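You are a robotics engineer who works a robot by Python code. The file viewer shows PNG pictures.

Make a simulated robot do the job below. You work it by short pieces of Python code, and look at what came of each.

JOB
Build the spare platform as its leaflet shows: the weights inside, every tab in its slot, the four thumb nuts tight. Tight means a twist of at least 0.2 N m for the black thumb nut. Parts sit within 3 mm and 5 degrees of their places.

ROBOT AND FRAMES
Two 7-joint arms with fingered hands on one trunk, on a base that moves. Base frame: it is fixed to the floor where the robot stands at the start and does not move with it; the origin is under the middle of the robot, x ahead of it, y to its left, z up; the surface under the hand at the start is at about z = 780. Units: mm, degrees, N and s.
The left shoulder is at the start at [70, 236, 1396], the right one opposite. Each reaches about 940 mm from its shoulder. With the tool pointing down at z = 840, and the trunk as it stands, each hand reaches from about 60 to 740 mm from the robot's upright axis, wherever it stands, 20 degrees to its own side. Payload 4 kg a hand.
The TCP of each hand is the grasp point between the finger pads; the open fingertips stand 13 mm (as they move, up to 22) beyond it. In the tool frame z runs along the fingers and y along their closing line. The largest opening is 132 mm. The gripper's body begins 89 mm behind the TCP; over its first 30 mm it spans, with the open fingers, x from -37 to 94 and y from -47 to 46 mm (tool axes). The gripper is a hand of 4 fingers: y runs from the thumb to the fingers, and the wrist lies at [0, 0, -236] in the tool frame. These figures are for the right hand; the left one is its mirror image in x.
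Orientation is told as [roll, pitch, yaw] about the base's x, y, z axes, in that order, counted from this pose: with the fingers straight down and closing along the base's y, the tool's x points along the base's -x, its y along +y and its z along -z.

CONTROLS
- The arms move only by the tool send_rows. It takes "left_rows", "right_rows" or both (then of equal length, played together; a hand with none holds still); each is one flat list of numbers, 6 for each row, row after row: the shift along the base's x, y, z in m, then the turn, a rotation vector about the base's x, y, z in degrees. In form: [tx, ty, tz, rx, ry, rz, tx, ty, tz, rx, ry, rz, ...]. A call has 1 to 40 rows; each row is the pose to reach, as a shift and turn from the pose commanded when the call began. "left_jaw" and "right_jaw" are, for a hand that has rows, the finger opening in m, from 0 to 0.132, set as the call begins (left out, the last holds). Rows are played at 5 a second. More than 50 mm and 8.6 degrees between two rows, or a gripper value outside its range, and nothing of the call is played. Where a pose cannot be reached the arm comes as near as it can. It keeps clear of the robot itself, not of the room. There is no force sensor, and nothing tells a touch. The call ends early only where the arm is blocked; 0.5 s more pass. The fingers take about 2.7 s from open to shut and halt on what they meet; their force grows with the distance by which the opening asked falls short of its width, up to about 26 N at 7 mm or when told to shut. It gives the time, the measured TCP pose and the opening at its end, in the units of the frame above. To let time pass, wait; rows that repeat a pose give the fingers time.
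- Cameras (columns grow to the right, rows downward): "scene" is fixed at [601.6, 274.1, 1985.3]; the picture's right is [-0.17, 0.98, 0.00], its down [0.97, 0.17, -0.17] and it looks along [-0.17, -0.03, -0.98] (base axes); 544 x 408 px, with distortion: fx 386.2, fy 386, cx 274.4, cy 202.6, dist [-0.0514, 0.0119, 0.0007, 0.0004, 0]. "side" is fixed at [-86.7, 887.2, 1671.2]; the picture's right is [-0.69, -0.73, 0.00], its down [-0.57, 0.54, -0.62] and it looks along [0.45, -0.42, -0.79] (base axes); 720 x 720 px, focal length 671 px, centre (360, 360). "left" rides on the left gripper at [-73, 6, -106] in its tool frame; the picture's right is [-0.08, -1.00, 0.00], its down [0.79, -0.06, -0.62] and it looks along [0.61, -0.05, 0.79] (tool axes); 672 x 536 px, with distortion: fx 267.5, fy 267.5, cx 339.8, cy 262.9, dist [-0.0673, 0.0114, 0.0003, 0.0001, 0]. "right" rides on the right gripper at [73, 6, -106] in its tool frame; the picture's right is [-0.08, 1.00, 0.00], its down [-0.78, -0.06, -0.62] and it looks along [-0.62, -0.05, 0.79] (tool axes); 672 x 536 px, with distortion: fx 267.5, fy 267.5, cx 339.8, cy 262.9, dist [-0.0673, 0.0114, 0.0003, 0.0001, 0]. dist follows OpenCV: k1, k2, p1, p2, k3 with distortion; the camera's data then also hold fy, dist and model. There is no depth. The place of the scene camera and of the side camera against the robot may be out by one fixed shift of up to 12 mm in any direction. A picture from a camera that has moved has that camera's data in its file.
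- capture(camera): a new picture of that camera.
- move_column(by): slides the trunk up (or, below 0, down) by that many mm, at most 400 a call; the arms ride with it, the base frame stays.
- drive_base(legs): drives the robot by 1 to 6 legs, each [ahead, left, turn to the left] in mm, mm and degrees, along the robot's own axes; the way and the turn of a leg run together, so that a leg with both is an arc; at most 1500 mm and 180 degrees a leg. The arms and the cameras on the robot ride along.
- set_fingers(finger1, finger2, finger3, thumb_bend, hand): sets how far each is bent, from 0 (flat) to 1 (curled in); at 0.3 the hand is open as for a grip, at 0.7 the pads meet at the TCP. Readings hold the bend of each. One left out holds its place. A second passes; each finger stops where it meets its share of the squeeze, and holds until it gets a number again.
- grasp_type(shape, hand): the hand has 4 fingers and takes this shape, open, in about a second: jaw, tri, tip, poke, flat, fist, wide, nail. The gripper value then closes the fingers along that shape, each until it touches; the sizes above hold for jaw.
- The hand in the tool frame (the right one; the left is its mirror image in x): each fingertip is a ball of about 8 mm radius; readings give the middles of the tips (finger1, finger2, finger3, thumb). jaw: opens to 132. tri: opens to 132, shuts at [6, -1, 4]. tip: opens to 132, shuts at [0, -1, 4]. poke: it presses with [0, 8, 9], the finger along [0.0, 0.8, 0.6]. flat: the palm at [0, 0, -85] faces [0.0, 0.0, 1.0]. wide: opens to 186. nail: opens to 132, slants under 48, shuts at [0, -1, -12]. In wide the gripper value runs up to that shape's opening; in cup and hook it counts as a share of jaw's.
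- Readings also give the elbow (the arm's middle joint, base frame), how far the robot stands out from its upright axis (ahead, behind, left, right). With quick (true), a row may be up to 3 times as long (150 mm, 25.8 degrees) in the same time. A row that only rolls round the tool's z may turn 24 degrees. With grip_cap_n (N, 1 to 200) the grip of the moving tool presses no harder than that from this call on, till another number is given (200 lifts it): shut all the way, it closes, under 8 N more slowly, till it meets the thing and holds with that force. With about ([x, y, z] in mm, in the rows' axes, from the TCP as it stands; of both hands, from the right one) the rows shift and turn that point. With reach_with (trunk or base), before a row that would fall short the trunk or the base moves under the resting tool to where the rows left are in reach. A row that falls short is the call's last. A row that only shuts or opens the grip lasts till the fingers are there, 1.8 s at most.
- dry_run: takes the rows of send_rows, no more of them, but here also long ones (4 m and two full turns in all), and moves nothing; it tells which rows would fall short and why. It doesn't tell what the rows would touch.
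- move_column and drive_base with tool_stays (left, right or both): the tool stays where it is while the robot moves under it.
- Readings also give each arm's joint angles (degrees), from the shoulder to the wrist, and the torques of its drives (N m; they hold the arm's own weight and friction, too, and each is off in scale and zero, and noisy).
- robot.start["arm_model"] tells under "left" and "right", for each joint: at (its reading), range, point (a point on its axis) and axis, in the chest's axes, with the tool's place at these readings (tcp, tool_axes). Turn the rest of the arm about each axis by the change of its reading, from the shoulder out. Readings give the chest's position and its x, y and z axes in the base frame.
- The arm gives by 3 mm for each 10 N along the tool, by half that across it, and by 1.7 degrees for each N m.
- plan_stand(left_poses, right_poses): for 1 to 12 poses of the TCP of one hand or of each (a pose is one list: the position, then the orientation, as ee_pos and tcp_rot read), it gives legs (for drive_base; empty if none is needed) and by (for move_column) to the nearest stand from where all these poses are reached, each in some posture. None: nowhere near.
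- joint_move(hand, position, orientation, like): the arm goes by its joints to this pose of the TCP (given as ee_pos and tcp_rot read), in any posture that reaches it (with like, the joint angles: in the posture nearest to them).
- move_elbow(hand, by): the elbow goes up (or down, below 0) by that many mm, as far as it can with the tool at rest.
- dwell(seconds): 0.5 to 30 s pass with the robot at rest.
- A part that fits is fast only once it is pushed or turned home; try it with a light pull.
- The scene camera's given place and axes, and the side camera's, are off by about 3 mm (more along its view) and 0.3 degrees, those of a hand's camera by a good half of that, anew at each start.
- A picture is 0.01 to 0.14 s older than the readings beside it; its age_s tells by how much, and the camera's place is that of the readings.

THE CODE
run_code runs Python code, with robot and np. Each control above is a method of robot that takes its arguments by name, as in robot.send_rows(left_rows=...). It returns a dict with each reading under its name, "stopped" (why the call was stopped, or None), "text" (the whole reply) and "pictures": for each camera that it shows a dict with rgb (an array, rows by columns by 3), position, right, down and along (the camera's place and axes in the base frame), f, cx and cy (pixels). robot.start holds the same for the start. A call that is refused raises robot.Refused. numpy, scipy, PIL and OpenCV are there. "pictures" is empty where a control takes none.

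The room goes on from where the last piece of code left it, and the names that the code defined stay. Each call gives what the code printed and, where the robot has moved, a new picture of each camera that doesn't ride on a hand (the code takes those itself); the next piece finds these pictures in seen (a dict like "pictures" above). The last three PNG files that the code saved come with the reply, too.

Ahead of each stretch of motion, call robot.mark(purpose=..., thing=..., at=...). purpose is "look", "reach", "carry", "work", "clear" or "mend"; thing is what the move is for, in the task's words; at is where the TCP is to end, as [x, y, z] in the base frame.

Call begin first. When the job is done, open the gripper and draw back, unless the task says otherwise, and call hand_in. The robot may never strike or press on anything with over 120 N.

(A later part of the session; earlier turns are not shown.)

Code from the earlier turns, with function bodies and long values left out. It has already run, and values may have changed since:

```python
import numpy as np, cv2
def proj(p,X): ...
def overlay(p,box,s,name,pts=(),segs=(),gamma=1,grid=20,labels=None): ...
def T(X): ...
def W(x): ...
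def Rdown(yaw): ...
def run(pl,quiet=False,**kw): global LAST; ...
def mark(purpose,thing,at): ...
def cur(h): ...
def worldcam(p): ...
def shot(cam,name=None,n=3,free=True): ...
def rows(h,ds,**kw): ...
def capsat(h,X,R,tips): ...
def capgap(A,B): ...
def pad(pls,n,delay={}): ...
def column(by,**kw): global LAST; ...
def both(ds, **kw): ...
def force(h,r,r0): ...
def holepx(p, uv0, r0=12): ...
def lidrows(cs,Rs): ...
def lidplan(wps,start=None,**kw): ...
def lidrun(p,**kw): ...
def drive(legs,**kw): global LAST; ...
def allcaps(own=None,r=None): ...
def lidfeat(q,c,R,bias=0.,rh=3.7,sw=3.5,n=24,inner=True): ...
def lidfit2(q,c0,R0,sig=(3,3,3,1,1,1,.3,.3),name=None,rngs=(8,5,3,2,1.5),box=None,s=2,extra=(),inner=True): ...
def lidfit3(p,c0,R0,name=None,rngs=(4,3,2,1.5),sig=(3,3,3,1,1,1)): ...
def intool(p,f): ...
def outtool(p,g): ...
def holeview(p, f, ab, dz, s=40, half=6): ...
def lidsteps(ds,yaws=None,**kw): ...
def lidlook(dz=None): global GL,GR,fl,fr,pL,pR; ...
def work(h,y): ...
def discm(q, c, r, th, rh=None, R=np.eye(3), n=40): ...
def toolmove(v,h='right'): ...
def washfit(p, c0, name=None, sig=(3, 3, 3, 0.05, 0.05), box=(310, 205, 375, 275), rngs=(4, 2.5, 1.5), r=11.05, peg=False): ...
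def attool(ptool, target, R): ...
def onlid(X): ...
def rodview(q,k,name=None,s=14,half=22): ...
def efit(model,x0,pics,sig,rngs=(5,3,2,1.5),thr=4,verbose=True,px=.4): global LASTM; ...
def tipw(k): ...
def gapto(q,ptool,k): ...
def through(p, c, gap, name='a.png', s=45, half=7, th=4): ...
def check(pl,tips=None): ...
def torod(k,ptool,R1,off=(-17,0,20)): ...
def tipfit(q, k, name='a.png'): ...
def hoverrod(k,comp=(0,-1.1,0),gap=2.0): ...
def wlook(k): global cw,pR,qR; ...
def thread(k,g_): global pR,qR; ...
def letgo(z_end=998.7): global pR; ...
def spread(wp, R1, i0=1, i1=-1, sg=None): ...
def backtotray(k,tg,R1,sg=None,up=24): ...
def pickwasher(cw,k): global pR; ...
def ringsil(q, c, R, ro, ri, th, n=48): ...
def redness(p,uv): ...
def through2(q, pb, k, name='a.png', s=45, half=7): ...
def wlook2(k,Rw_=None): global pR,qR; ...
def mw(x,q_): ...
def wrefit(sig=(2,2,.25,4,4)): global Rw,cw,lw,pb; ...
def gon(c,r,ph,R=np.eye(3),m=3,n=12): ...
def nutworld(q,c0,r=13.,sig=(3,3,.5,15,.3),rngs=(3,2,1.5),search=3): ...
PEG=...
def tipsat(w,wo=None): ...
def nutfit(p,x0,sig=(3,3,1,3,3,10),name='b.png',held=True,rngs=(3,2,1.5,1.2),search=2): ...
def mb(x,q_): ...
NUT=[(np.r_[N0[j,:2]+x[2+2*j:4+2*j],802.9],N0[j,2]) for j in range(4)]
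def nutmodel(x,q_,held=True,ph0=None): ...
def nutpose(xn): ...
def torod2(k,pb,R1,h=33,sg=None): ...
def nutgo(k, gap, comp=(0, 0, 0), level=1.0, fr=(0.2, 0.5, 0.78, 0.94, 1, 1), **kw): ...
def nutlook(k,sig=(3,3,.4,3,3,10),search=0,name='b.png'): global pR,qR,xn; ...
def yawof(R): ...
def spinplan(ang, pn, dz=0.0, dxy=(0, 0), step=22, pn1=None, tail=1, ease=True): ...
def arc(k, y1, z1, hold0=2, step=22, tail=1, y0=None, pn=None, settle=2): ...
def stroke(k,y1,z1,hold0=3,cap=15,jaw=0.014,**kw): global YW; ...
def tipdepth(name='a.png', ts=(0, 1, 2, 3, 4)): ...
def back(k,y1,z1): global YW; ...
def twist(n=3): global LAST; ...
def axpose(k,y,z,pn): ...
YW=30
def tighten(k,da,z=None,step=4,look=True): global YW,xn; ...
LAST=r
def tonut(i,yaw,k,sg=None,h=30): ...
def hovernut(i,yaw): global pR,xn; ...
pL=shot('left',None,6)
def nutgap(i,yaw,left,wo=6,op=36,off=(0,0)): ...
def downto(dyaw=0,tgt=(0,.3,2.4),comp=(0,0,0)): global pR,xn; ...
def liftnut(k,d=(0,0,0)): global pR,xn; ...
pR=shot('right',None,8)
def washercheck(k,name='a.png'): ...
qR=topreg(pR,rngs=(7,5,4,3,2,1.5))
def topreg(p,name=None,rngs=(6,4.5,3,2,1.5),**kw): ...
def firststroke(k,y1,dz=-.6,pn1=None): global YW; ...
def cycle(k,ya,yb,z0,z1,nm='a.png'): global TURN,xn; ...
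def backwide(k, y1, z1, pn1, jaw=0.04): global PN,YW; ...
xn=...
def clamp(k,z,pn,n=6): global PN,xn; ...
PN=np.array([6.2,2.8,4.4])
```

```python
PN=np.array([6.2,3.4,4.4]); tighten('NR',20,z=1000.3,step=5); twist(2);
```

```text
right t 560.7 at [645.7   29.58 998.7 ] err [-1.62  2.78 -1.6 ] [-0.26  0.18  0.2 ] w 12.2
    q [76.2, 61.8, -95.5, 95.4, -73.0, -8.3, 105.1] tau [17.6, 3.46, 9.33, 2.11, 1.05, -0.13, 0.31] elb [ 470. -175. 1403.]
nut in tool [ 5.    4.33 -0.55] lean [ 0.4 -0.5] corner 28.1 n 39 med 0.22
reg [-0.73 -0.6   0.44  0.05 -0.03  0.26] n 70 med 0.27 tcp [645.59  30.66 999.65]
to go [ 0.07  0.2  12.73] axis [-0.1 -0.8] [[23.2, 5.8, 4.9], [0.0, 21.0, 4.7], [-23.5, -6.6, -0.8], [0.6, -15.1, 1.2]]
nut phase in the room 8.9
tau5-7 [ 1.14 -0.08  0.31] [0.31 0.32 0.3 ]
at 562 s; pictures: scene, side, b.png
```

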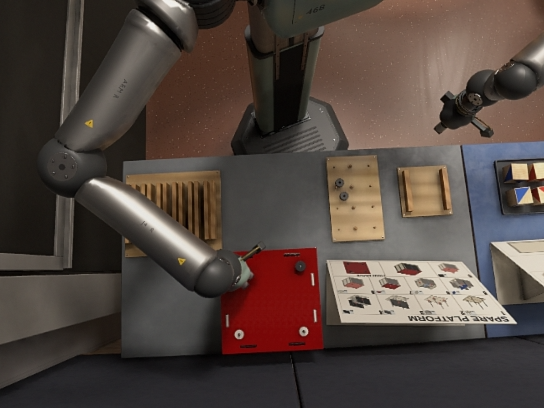

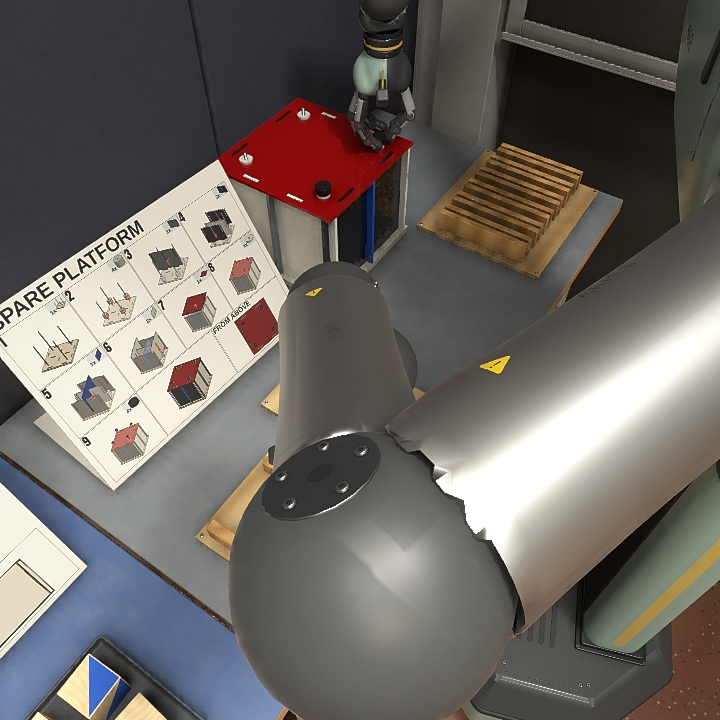

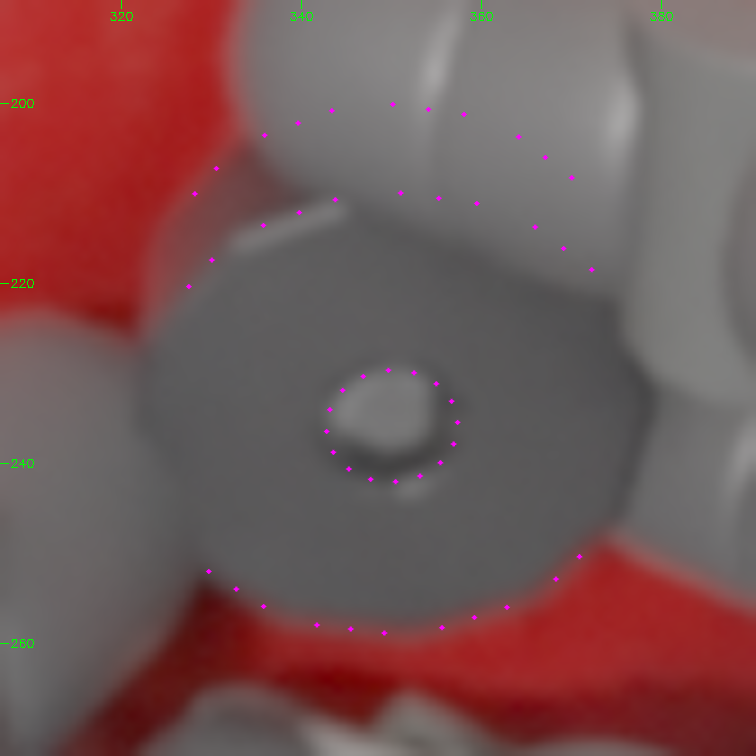

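```python
PN=np.array([6.0,4.0,4.4]); tighten('NR',12,z=1000.3,step=4); twist(2);
```

```text
right t 562.8 at [643.51  32.13 999.7 ] err [-1.7   5.46 -0.6 ] [ 0.13 -0.05  0.2 ] w 11.6
    q [74.9, 62.3, -93.7, 96.0, -73.4, -8.8, 117.0] tau [16.13, 6.5, 8.03, 1.33, 0.37, -0.37, 0.21] elb [ 471. -178. 1400.]
nut in tool [ 3.77  4.04 -0.57] lean [ 0.3 -0.6] corner 16.3 n 35 med 0.28
reg [-0.37 -0.52  0.09 -0.01  0.03  0.  ] n 72 med 0.11 tcp [ 643.43   31.91 1000.  ]
to go [ 0.57  0.37 12.32] axis [-0.1 -0.6] [[23.0, 4.1, 2.2], [0.7, 21.7, 5.2], [-23.5, -6.6, -0.8], [-0.2, -13.9, 2.1]]
nut phase in the room 8.7
tau5-7 [ 0.09 -0.5   0.22] [0.21 0.22 0.24]
at 564 s; pictures: scene, side, b.png
```

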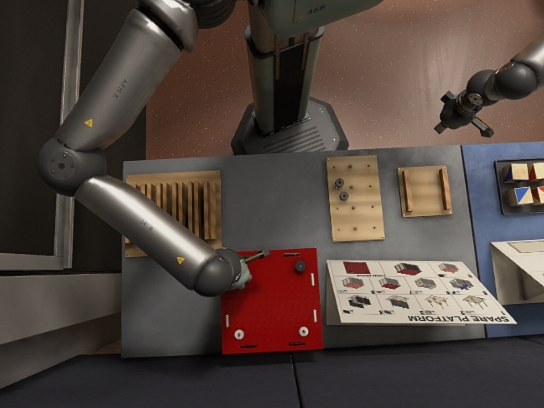

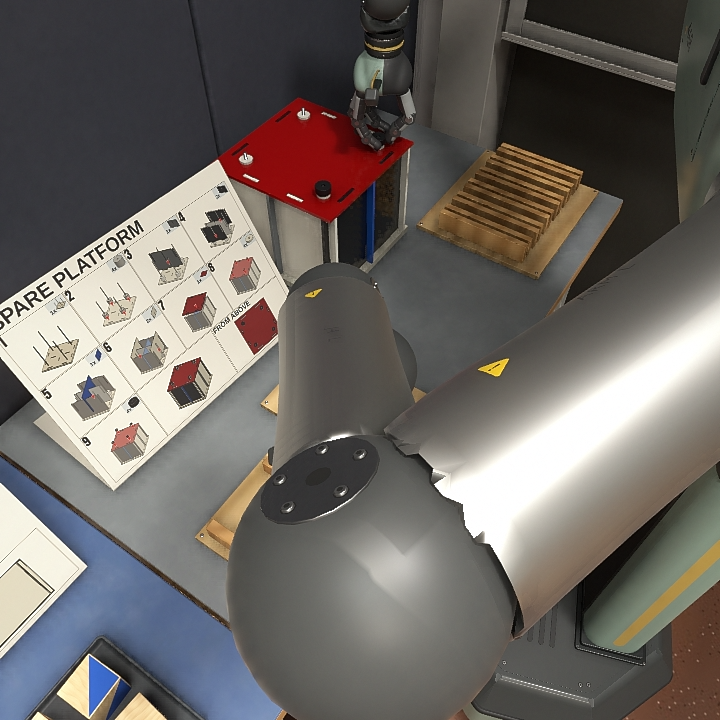

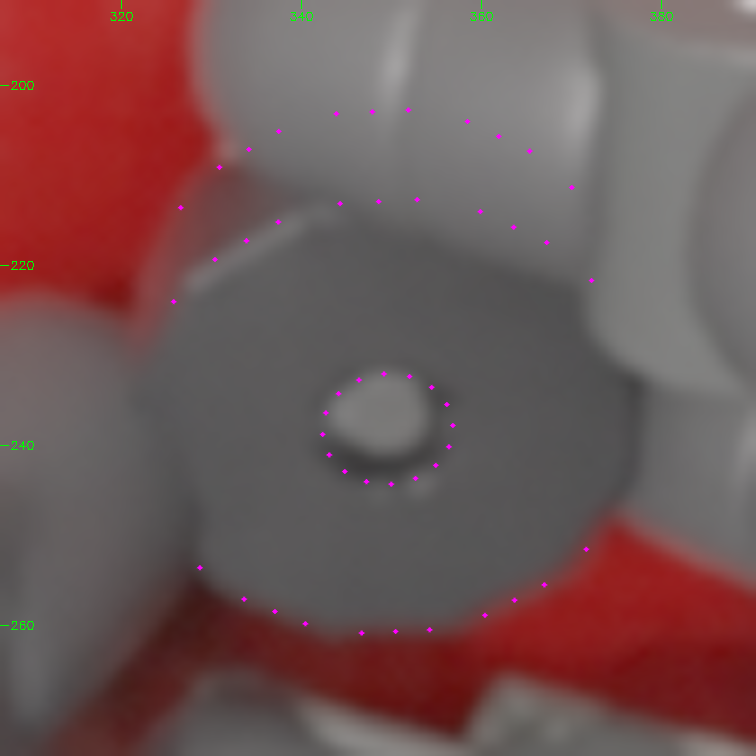

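```python
def leave(k):
    global xn
    mark('clear','black thumb nut',cur('right')+[0,0,24])
    r=rows('right',[(0,0,0)]*3+[(0,0,4),(0,0,12),(0,0,20),(0,0,24)],right_jaw=0.036)
    xn=np.array([5.5,3.5,24,0,0,xn[5]]); g_=nutlook(k,search=2,sig=(2,2,1.5,.5,.5,10)); print('nut phase in the room',round((YW-xn[5])%30,1))
leave('NR')
def traylook():
    global pL
    pL=shot('left',None,6); q=worldcam(pL); pts=[]
    for i in LEFT: c_,ph,X=nutworld(q,NUT[i][0],r=13.46,sig=(3,3,.3,15,.05),search=3); pts.append(proj(q,X))
    overlay(pL,(470,100,672,300),4,'a.png',pts=np.vstack(pts),gamma=.6)
LEFT=[1,2]; traylook()
def nutgap(i,yaw,left,wo=0,op=34):
    c_=NUT[i][0]; ob=[(a,b,r_-.1) for a,b,r_ in PEG]+[(W(NUT[j][0]*[1,1,0]+[0,0,795]),W(NUT[j][0]*[1,1,0]+[0,0,797]),13.4) for j in left if j!=i]; R=Rdown(yaw)
    f=lambda cp:[(a,b,r_-1 if n%3==0 else r_) for n,(a,b,r_) in enumerate(cp[:12])]
    return min(capgap(ob,f(capsat('right',W(c_+[0,0,2.5]),R,tipsat(*w)))) for w in[(op,),(26,),(26,14),(26,wo)])
for i,left in[(1,[1,2]),(2,[1,2]),(2,[2]),(1,[1])]:
    g=[(y,round(float(nutgap(i,y,left)),1),round((y-NUT[i][1])%30)) for y in range(-60,256,4)]; print(i,left,[t for t in g if t[1]>2])
```

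```text
right t 566.7 at [ 644.24   30.84 1024.9 ] err [-0.97  4.16  0.6 ] [ 0.   0.  -0.2] w 34.7
    q [76.9, 63.2, -92.2, 97.9, -76.8, -7.8, 118.7] tau [16.02, 4.18, 7.5, 2.31, -0.15, 0.16, 0.02] elb [ 468. -181. 1408.]
nut in tool [ 4.54  4.   23.91] lean [ 0.  -0.3] corner 15.3 n 46 med 0.16
reg [-0.85 -0.22  0.11 -0.05 -0.01 -0.13] n 68 med 0.08 tcp [ 643.66   31.02 1023.95]
to go [ 0.57  0.54 12.86] axis [ 0.2 -0.3] [[23.0, 26.1, 4.2], [0.4, 26.3, 4.6], [-23.2, 25.8, 5.2], [0.4, -26.7, 4.2]]
nut phase in the room 9.7
nut [395.36 347.11 802.91] corner at 15.8 r 13.47
nut [438.3  357.64 802.93] corner at 23.1 r 13.48
1 [1, 2] []
2 [1, 2] [(-40, 2.7, 21), (-36, 4.1, 25), (-32, 4.3, 29), (-28, 2.3, 3), (216, 2.7, 7), (220, 3.7, 11), (224, 3.2, 15), (228, 3.1, 19), (232, 3.5, 23), (236, 3.5, 27), (240, 3.4, 1), (244, 3.8, 5), (248, 4.6, 9), (252, 3.2, 13)]
2 [2] [(-40, 2.7, 21), (-36, 4.1, 25), (-32, 4.3, 29), (-28, 2.3, 3), (28, 3.3, 29), (32, 4.1, 3), (36, 2.7, 7), (112, 2.3, 23), (144, 3.4, 25), (216, 2.7, 7), (220, 3.7, 11), (224, 3.2, 15), (228, 3.1, 19), (232, 3.5, 23), (236, 3.5, 27), (240, 3.4, 1), (244, 3.8, 5), (248, 4.6, 9), (252, 3.2, 13)]
1 [1] [(-32, 2.5, 1), (-8, 2.4, 25), (-4, 3.9, 29), (0, 3.2, 3), (84, 2.6, 27), (88, 3.8, 1), (92, 5.0, 5), (96, 6.2, 9), (100, 7.4, 13), (104, 8.6, 17), (108, 8.5, 21), (112, 7.3, 25), (116, 6.1, 29), (120, 4.9, 3), (124, 3.7, 7), (128, 2.5, 11), (192, 2.2, 15)]
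at 567 s; pictures: scene, side, b.png, a.png
```

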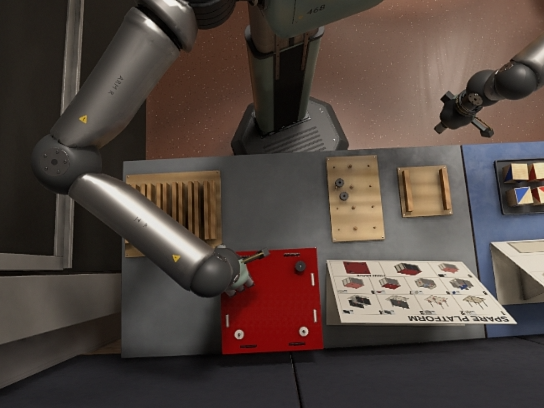

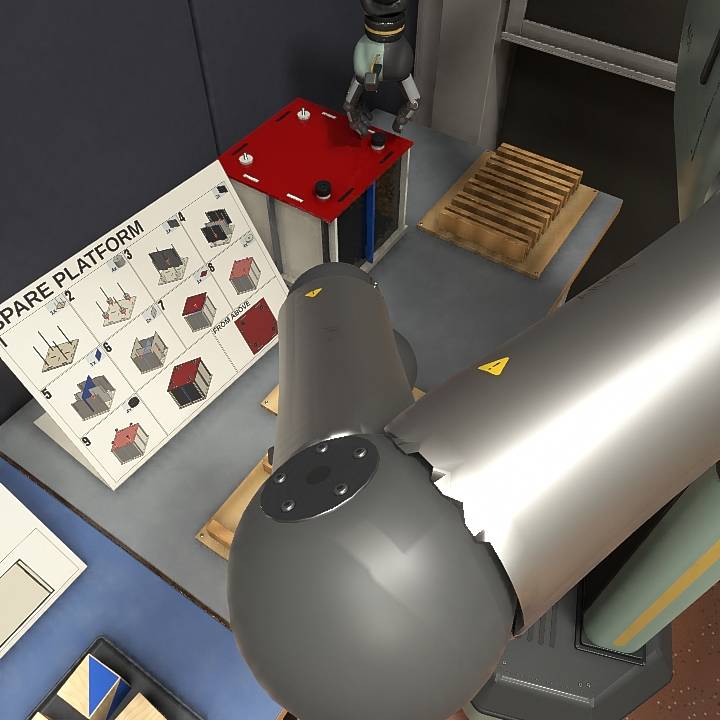

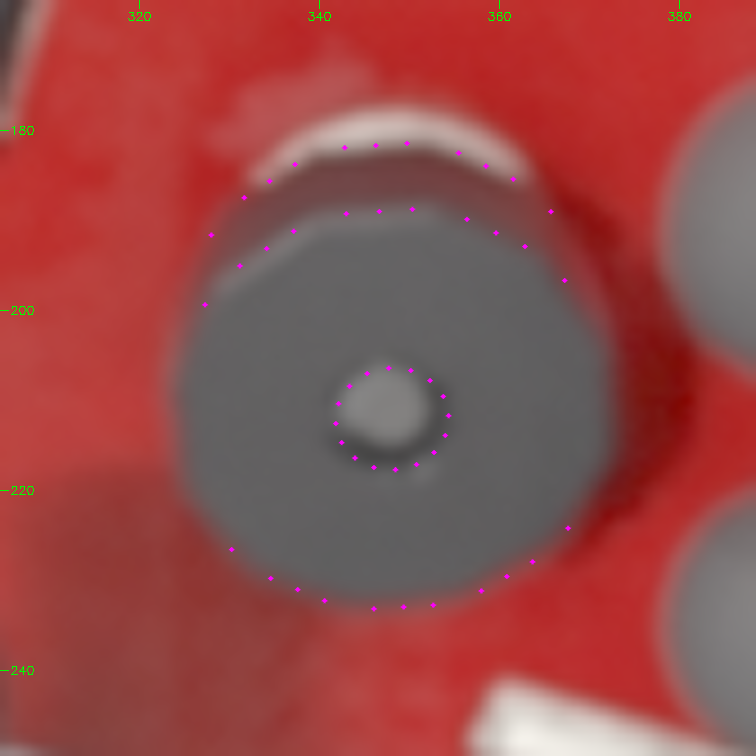

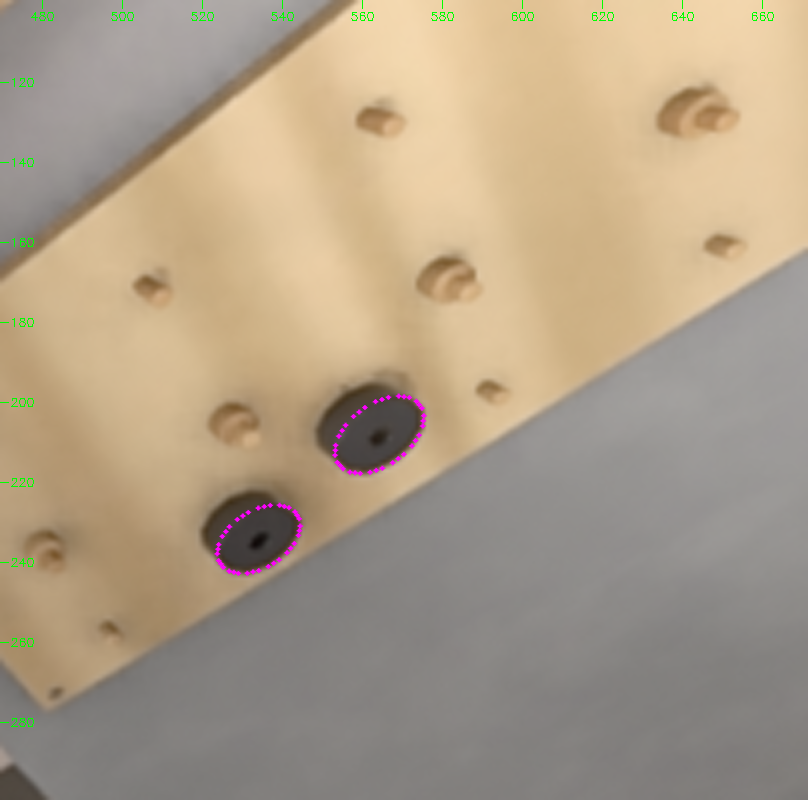

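```python
pl=tonut(2,-37,'NR',sg=1); check(pl)
mark('reach','black thumb nut',NUT[2][0]+[0,0,2])
r=run(pl); print(r['right_fingertips']); hovernut(2,-37)
```

```text
16 every row is in reach leaflet 140 box/rods [25, 30, 51, 50, 45, 36, 26, 32, 61, 93, 120, 131, 137, 140, 140, 140]
right t 570.8 at [437.96 356.94 833.1 ] err [-1.88  2.62  0.2 ] [-0.1 -0.3 -0.2] w 35.2
    q [65.4, 8.2, -115.0, 82.6, -58.6, -21.0, 131.0] tau [17.16, 0.1, 6.49, 4.22, 0.11, 0.14, 0.04] elb [ 500.  118. 1294.]
[[23.0, 26.1, 4.2], [0.4, 26.3, 4.6], [-23.2, 25.8, 5.2], [0.4, -26.7, 4.2]]
[-0.15 -0.26 30.08]
nut in tool [ 0.46 -0.6  29.11] lean [ 0. -0.] corner 25.2 n 60 med 0.11
at 571 s; pictures: scene, side, b.png, a.png
```

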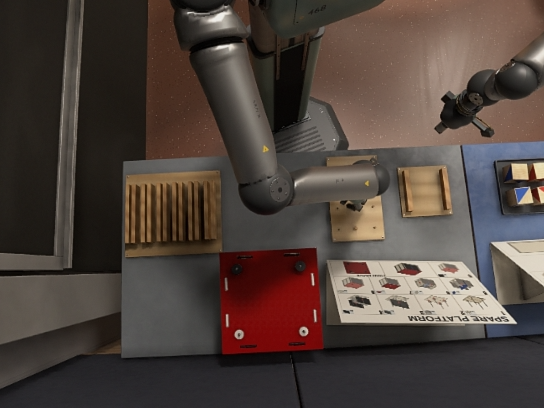

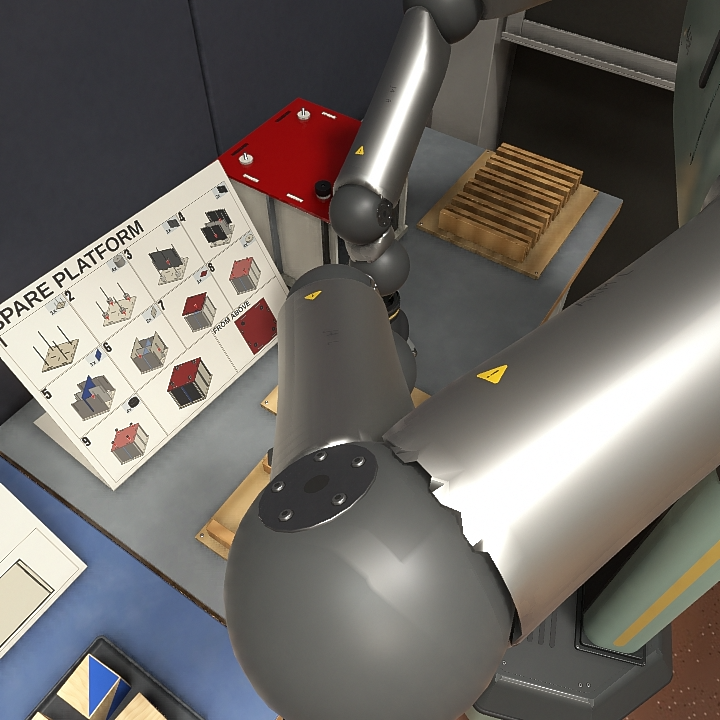

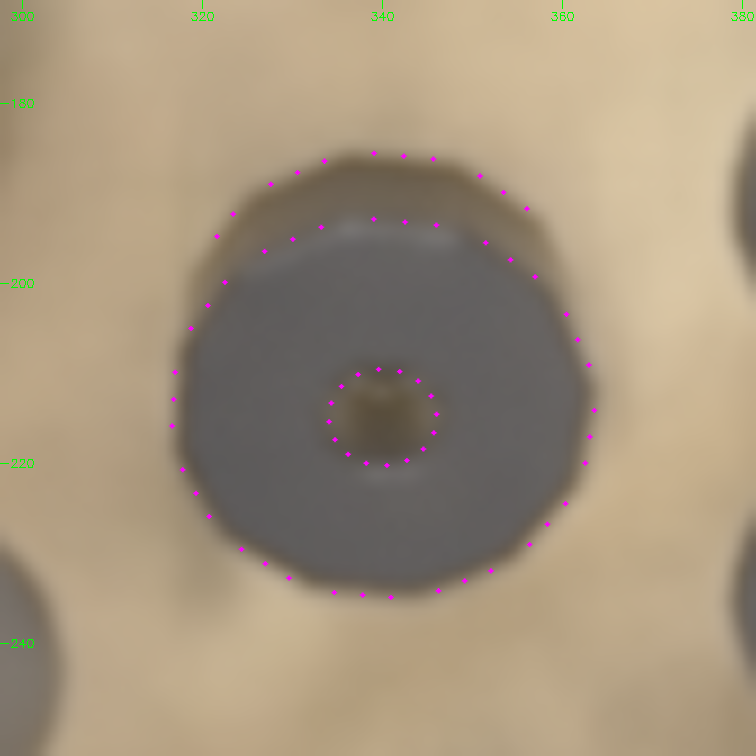

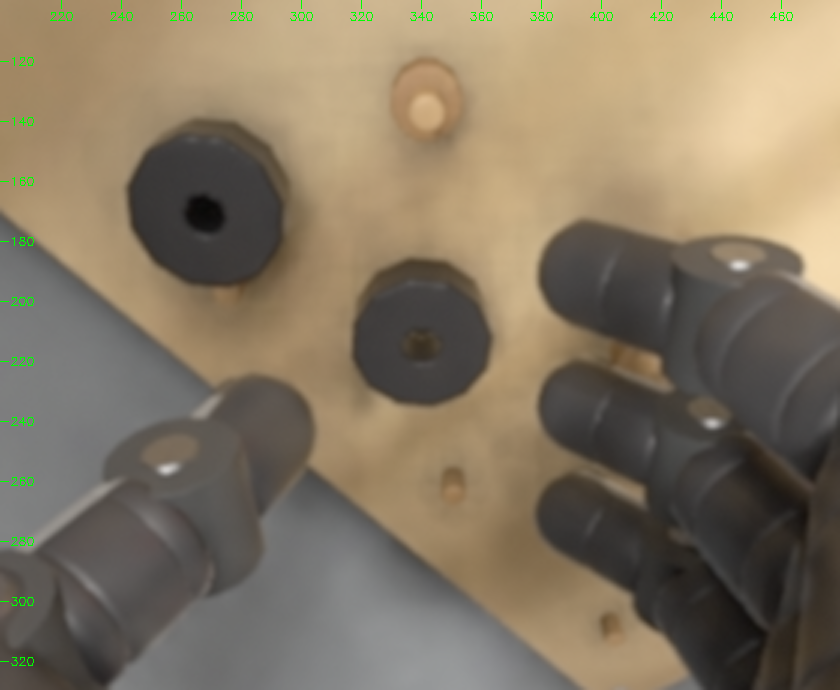

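```python
downto(-1,tgt=(0,-.2,2.4))
```

```text
right t 572.1 at [438.57 357.83 805.6 ] err [-0.66  3.55 -0.59] [-0.26 -0.17 -0.3 ] w 35.2
    q [62.6, 6.9, -115.8, 77.4, -56.1, -20.9, 128.5] tau [16.78, -1.05, 6.21, 4.52, 0.08, 0.13, 0.0] elb [ 490.  124. 1275.]
nut in tool [ 0.82 -0.15  2.28] lean [-0. -0.] corner 24.3 n 61 med 0.14
[439.09 358.24 805.51]
at 572 s; pictures: scene, side, b.png
```

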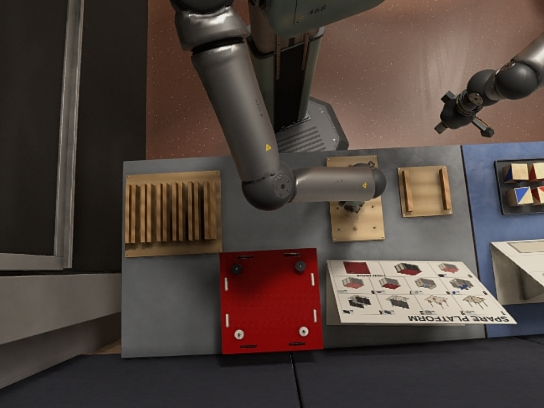

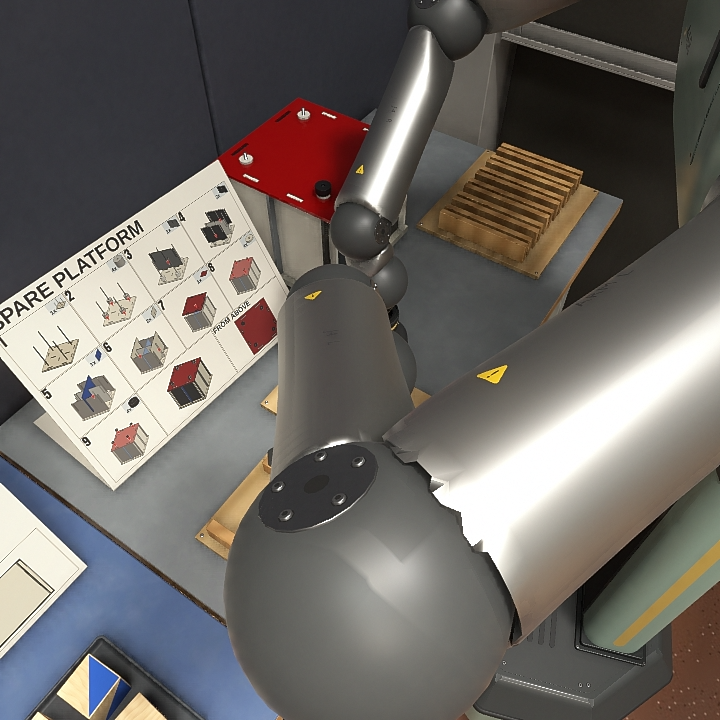

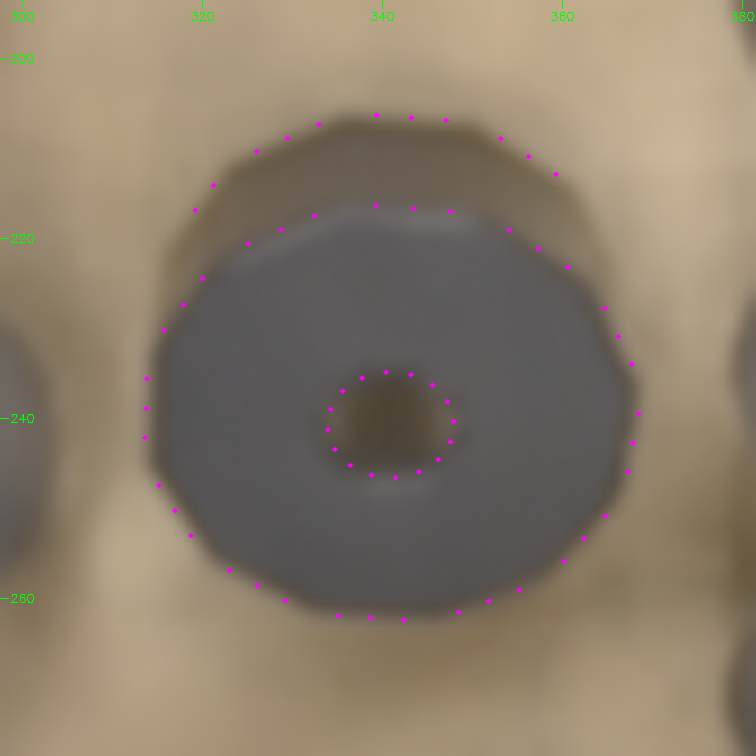

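```python
liftnut('FR',d=toolmove([.6,0,.5]))
def wallgap(pl,tips=None):
    CP=[capsat('right',x,R,LAST['right_fingertips'] if tips is None else tips) for x,R in zip(*pl['right'])]
    return [round(min(900-max(T(a)[0],T(b)[0])-r_ for a,b,r_ in cp)) for cp in CP]
xq=np.array([xn[0],1.6,xn[2],1.5,0,xn[5]]); Rw,pb=nutpose(xq); R1=Rdown(124)
pl=torod2('FR',pb,R1,sg=1); check(pl); print(wallgap(pl))
```

```text
right t 573.7 at [438.26 357.8  806.1 ] err [-0.5   3.15  0.41] [-0.19 -0.24 -0.3 ] w 17.0
    q [62.6, 6.9, -115.8, 77.5, -56.1, -21.0, 128.6] tau [16.94, -0.91, 6.37, 4.24, -0.07, 0.03, -0.01] elb [ 490.  124. 1275.]
[[22.9, 9.4, 3.6], [0.0, 23.1, 5.3], [-21.8, 9.0, 1.2], [0.2, -14.6, 2.8]]
right t 575.2 at [439.05 358.13 835.9 ] err [0.29 3.48 0.21] [-0.19 -0.24 -0.3 ] w 15.8
    q [65.3, 8.1, -114.6, 82.5, -59.2, -21.0, 132.0] tau [17.16, -0.5, 5.89, 3.82, 0.02, 0.15, -0.07] elb [ 496.  121. 1293.]
[[22.9, 12.1, 3.2], [-0.2, 21.1, 6.4], [-23.0, 12.1, 4.0], [-0.3, -17.9, 4.5]]
nut in tool [0.44 2.24 2.45] lean [ 3.3 -1.5] corner 28.7 n 49 med 0.19
26 every row is in reach leaflet 155 box/rods [140, 136, 133, 129, 123, 105, 88, 72, 59, 49, 45, 48, 49, 47, 44, 48, 60, 65, 63, 70, 67, 52, 40, 36, 36, 36]
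[402, 400, 396, 391, 381, 366, 349, 332, 316, 300, 285, 269, 253, 237, 217, 196, 176, 157, 138, 118, 99, 79, 58, 35, 24, 24]
at 575 s; pictures: scene, side, b.png
```

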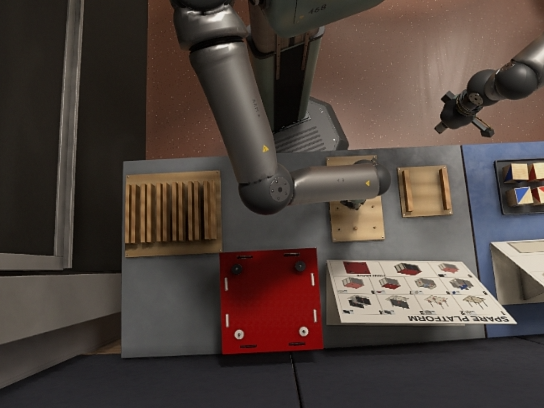

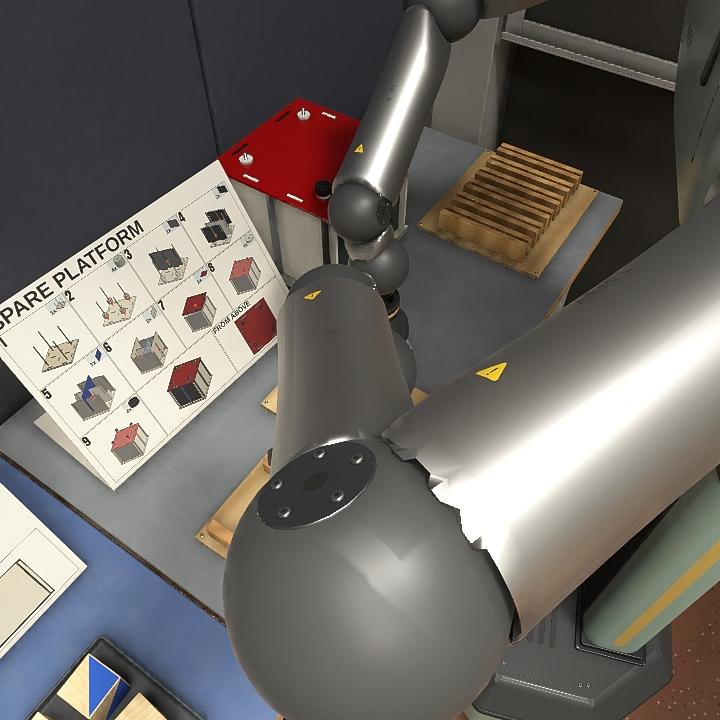

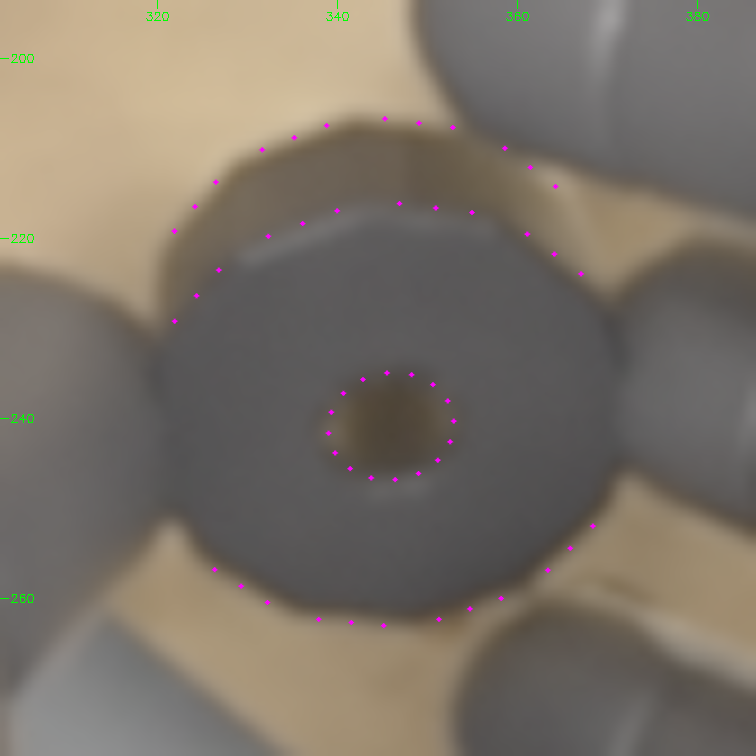

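```python
r=run(pl); print(r['right_fingertips']); xn=xq
def overrod(k):
    global pR,xn,qR
    pR=shot('right',None,8); xn=nutfit(pR,xn,sig=(3,3,.4,4,4,10),search=1); qR=topreg(pR,'c.png'); rodview(qR,k,'a.png',16)
    Rw,pb=nutpose(xn); print('to go',gapto(qR,pb,k),'axis',np.degrees(T(qR['Rt']@Rw[:,2])[:2]),'tip px',proj(qR,tipw(k)))
overrod('FR')
```

```text
right t 581.6 at [ 807.07   38.45 1048.8 ] err [0.4  3.93 0.45] [ 0.3   0.08 -0.5 ] w 15.7
    q [94.6, 37.2, -125.3, 52.7, -64.9, 22.2, -84.5] tau [21.89, 0.41, 5.44, -1.31, -0.03, 0.12, 0.06] elb [ 538.  -43. 1458.]
[[22.9, 12.1, 3.2], [0.2, 20.3, 6.6], [-23.0, 12.1, 4.0], [-0.3, -17.9, 4.5]]
nut in tool [-0.28  1.94  2.43] lean [2.2 1.5] corner 0.6 n 49 med 0.18
reg [-1.84 -2.35  1.04  0.06  0.14 -0.16] n 159 med 0.24 tcp [ 805.58   36.64 1049.38]
to go [  0.8    0.56 -34.06] axis [2.48 0.35] tip px [[341.66 198.87]]
at 582 s; pictures: scene, side, b.png, c.png, a.png
```

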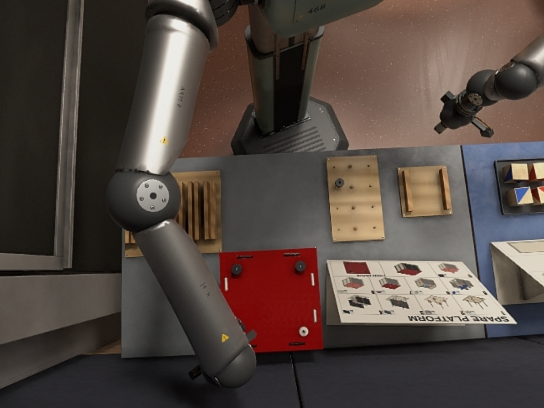

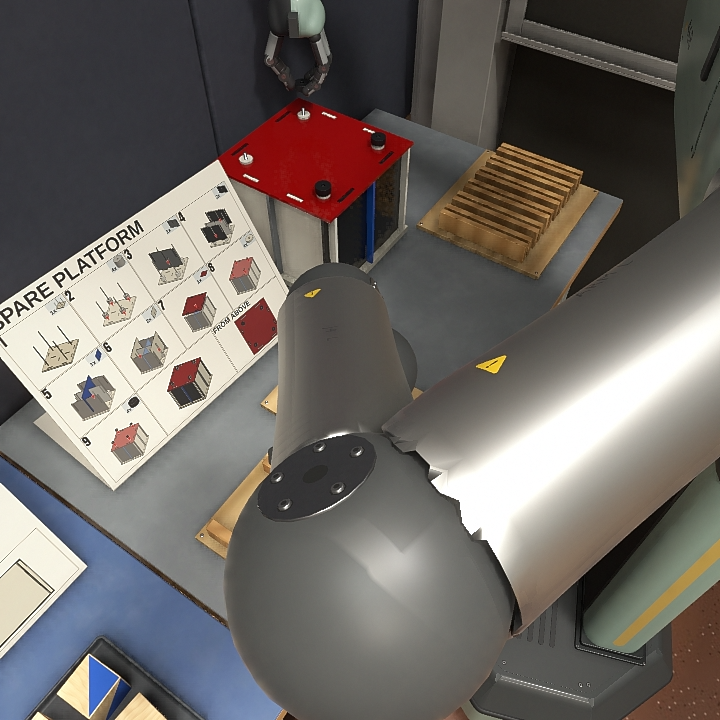

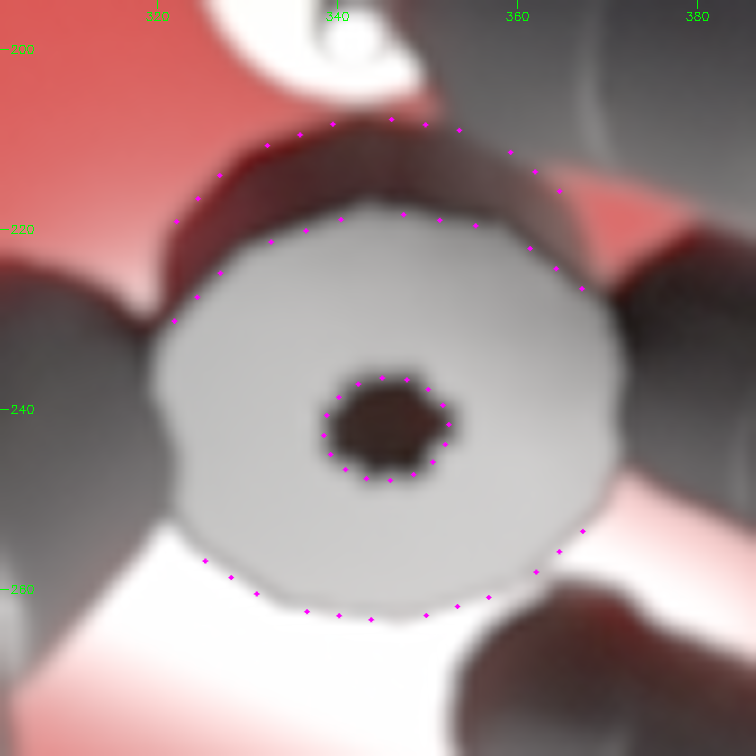

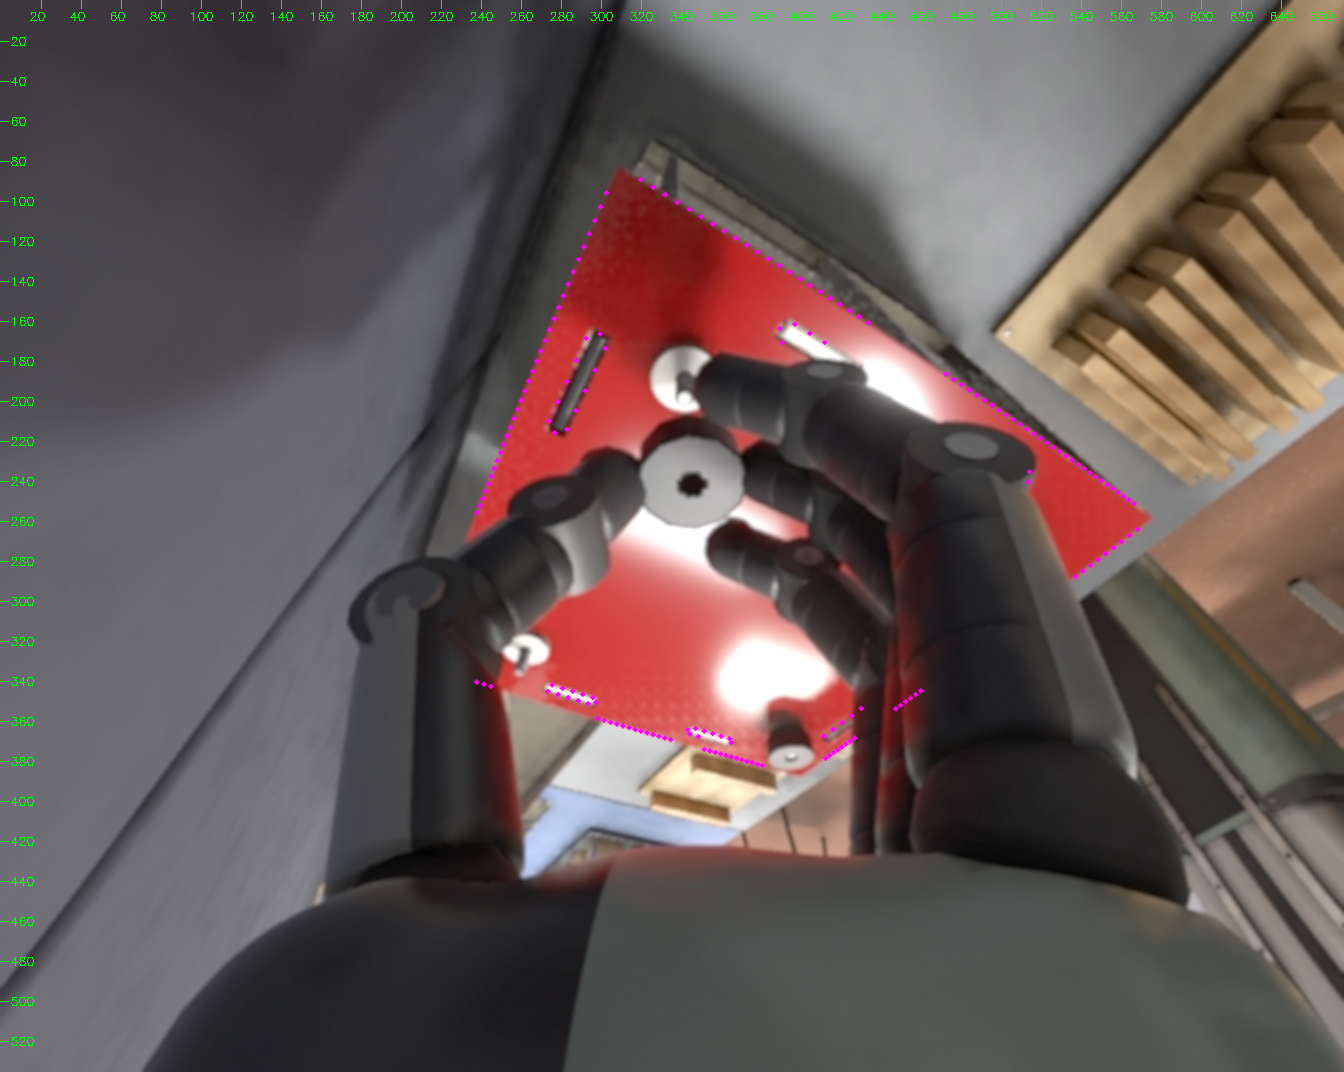

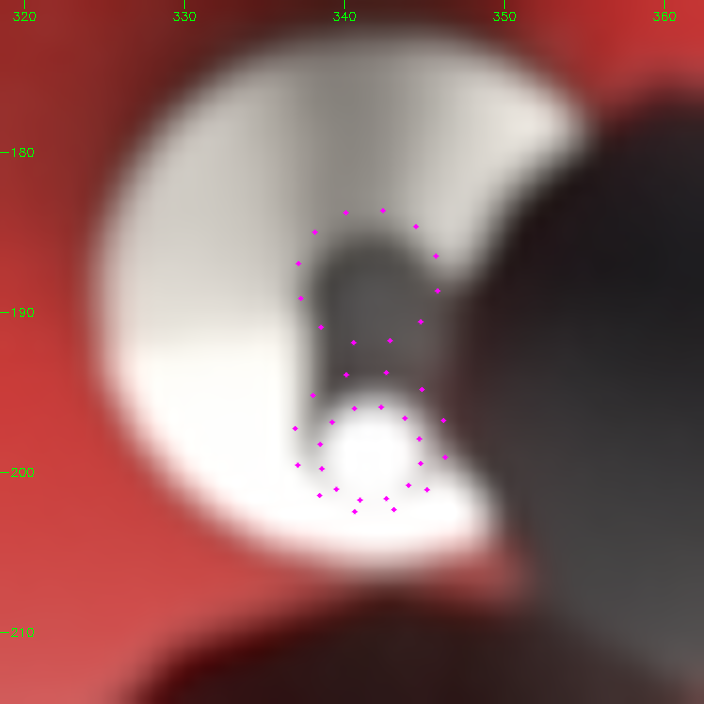

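```python
nutgo('FR',2.8,comp=(0,-.3,0),level=.7); g_=nutlook('FR'); washercheck('FR')
```

```text
move [  0.8    0.26 -31.26] level [-0.2  1.7  0. ]
right t 583.2 at [ 808.54   39.04 1016.3 ] err [ 0.57  4.19 -0.74] [-0.12 -0.3  -0.39] w 15.7
    q [88.7, 33.0, -123.8, 43.4, -65.3, 24.1, -88.3] tau [23.17, 2.34, 4.39, -1.94, -0.14, 0.0, 0.06] elb [ 543.  -19. 1427.]
nut in tool [-0.24  1.93  2.39] lean [2.1 1.3] corner 0.3 n 50 med 0.21
reg [-1.35 -1.67  0.27  0.11 -0.02 -0.18] n 131 med 0.33 tcp [ 807.65   37.73 1017.06]
to go [-0.88 -0.36 -1.82] axis [ 1.  -0.1] [[22.9, 12.1, 3.2], [0.2, 20.3, 6.6], [-23.0, 12.1, 4.0], [-0.3, -17.9, 4.5]]
at 583 s; pictures: scene, side, b.png, a.png
```

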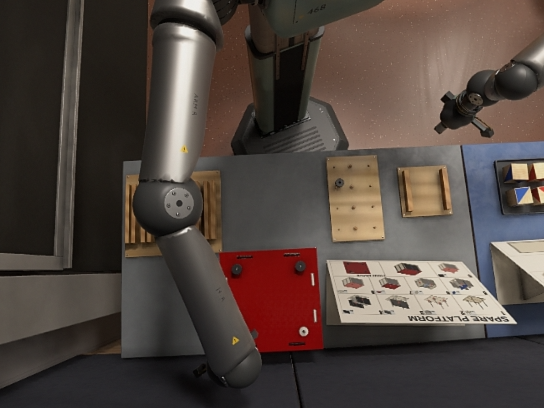

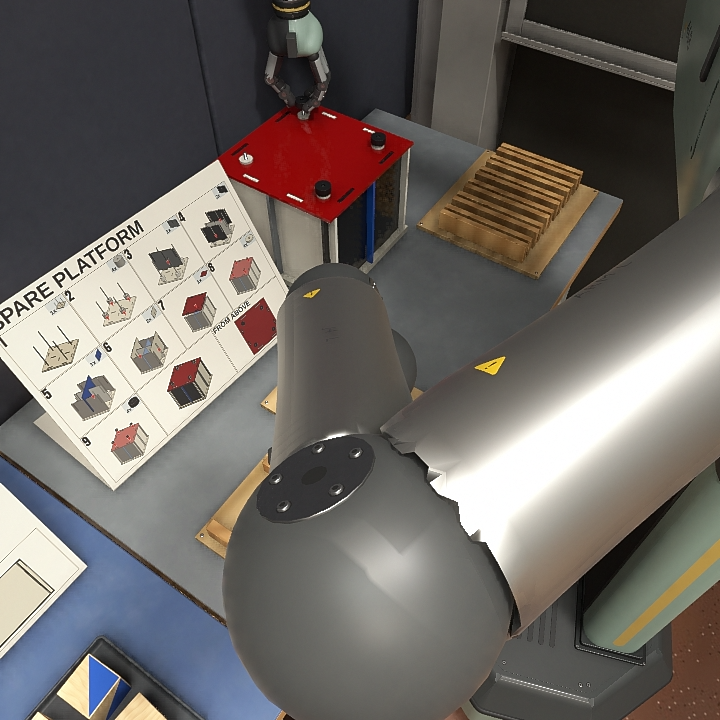

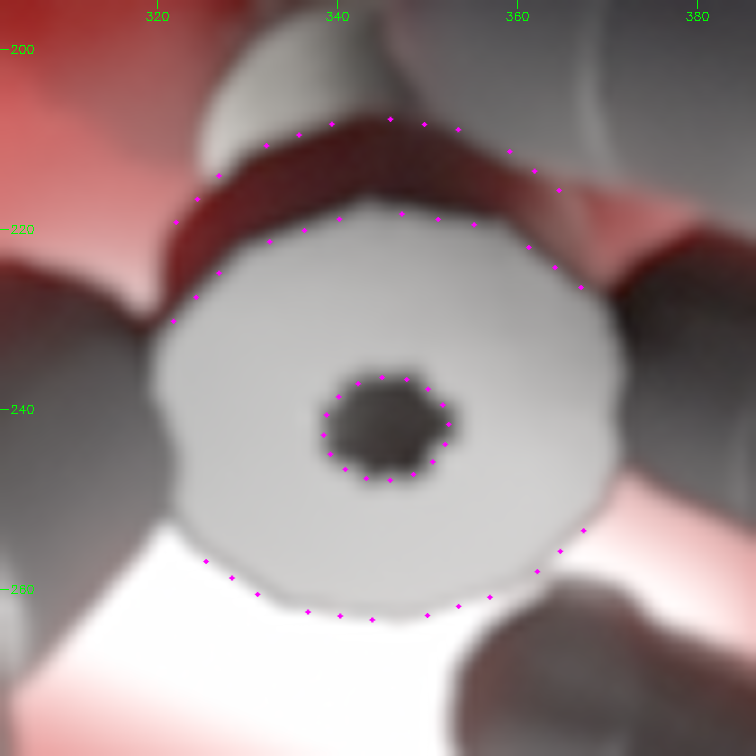

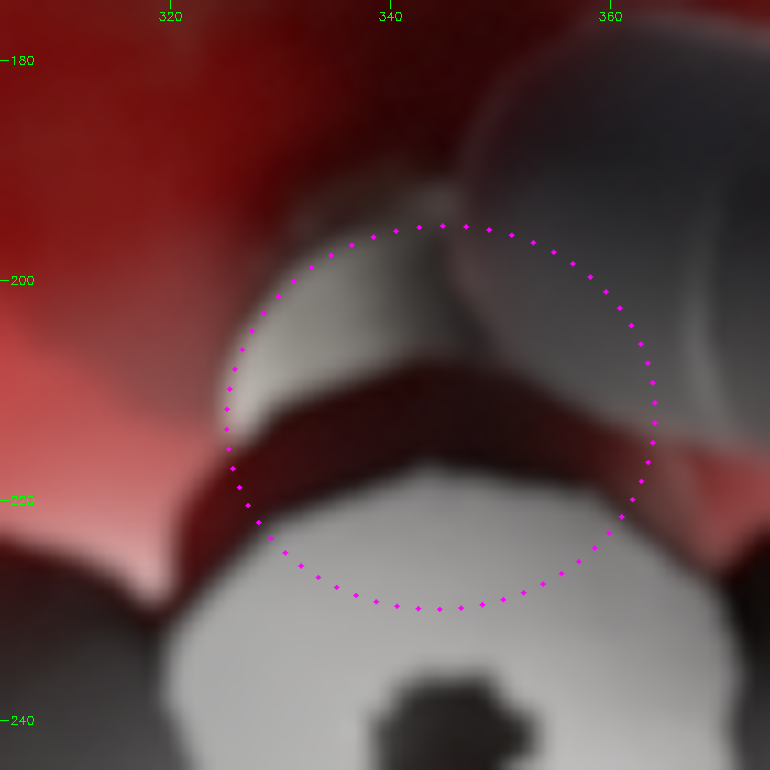

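```python
d=np.array([-.6,-.35,0])
rows('right',[d+[0,0,-.5],d+[0,0,-1.6],d+[0,0,-3],d+[0,0,-4.5],d+[0,0,-5.7]]); g_=nutlook('FR')
```

```text
right t 584.3 at [ 807.35   36.95 1012.9 ] err [-0.02  2.45  1.56] [-0.04 -0.24 -0.39] w 15.7
    q [88.3, 33.0, -123.9, 43.0, -64.9, 24.2, -88.4] tau [22.57, 2.73, 4.52, -1.98, -0.01, 0.0, 0.04] elb [ 543.  -20. 1424.]
nut in tool [-0.22  1.91  2.37] lean [2.  0.7] corner 29.8 n 49 med 0.22
reg [-0.9  -0.82  0.08  0.09  0.01 -0.13] n 123 med 0.39 tcp [ 807.23   36.73 1012.9 ]
to go [-0.39  0.53  2.32] axis [0.5 0.3] [[22.9, 12.1, 3.2], [0.2, 20.3, 6.6], [-23.0, 12.1, 4.0], [-0.3, -17.9, 4.5]]
at 584 s; pictures: scene, side, b.png
```

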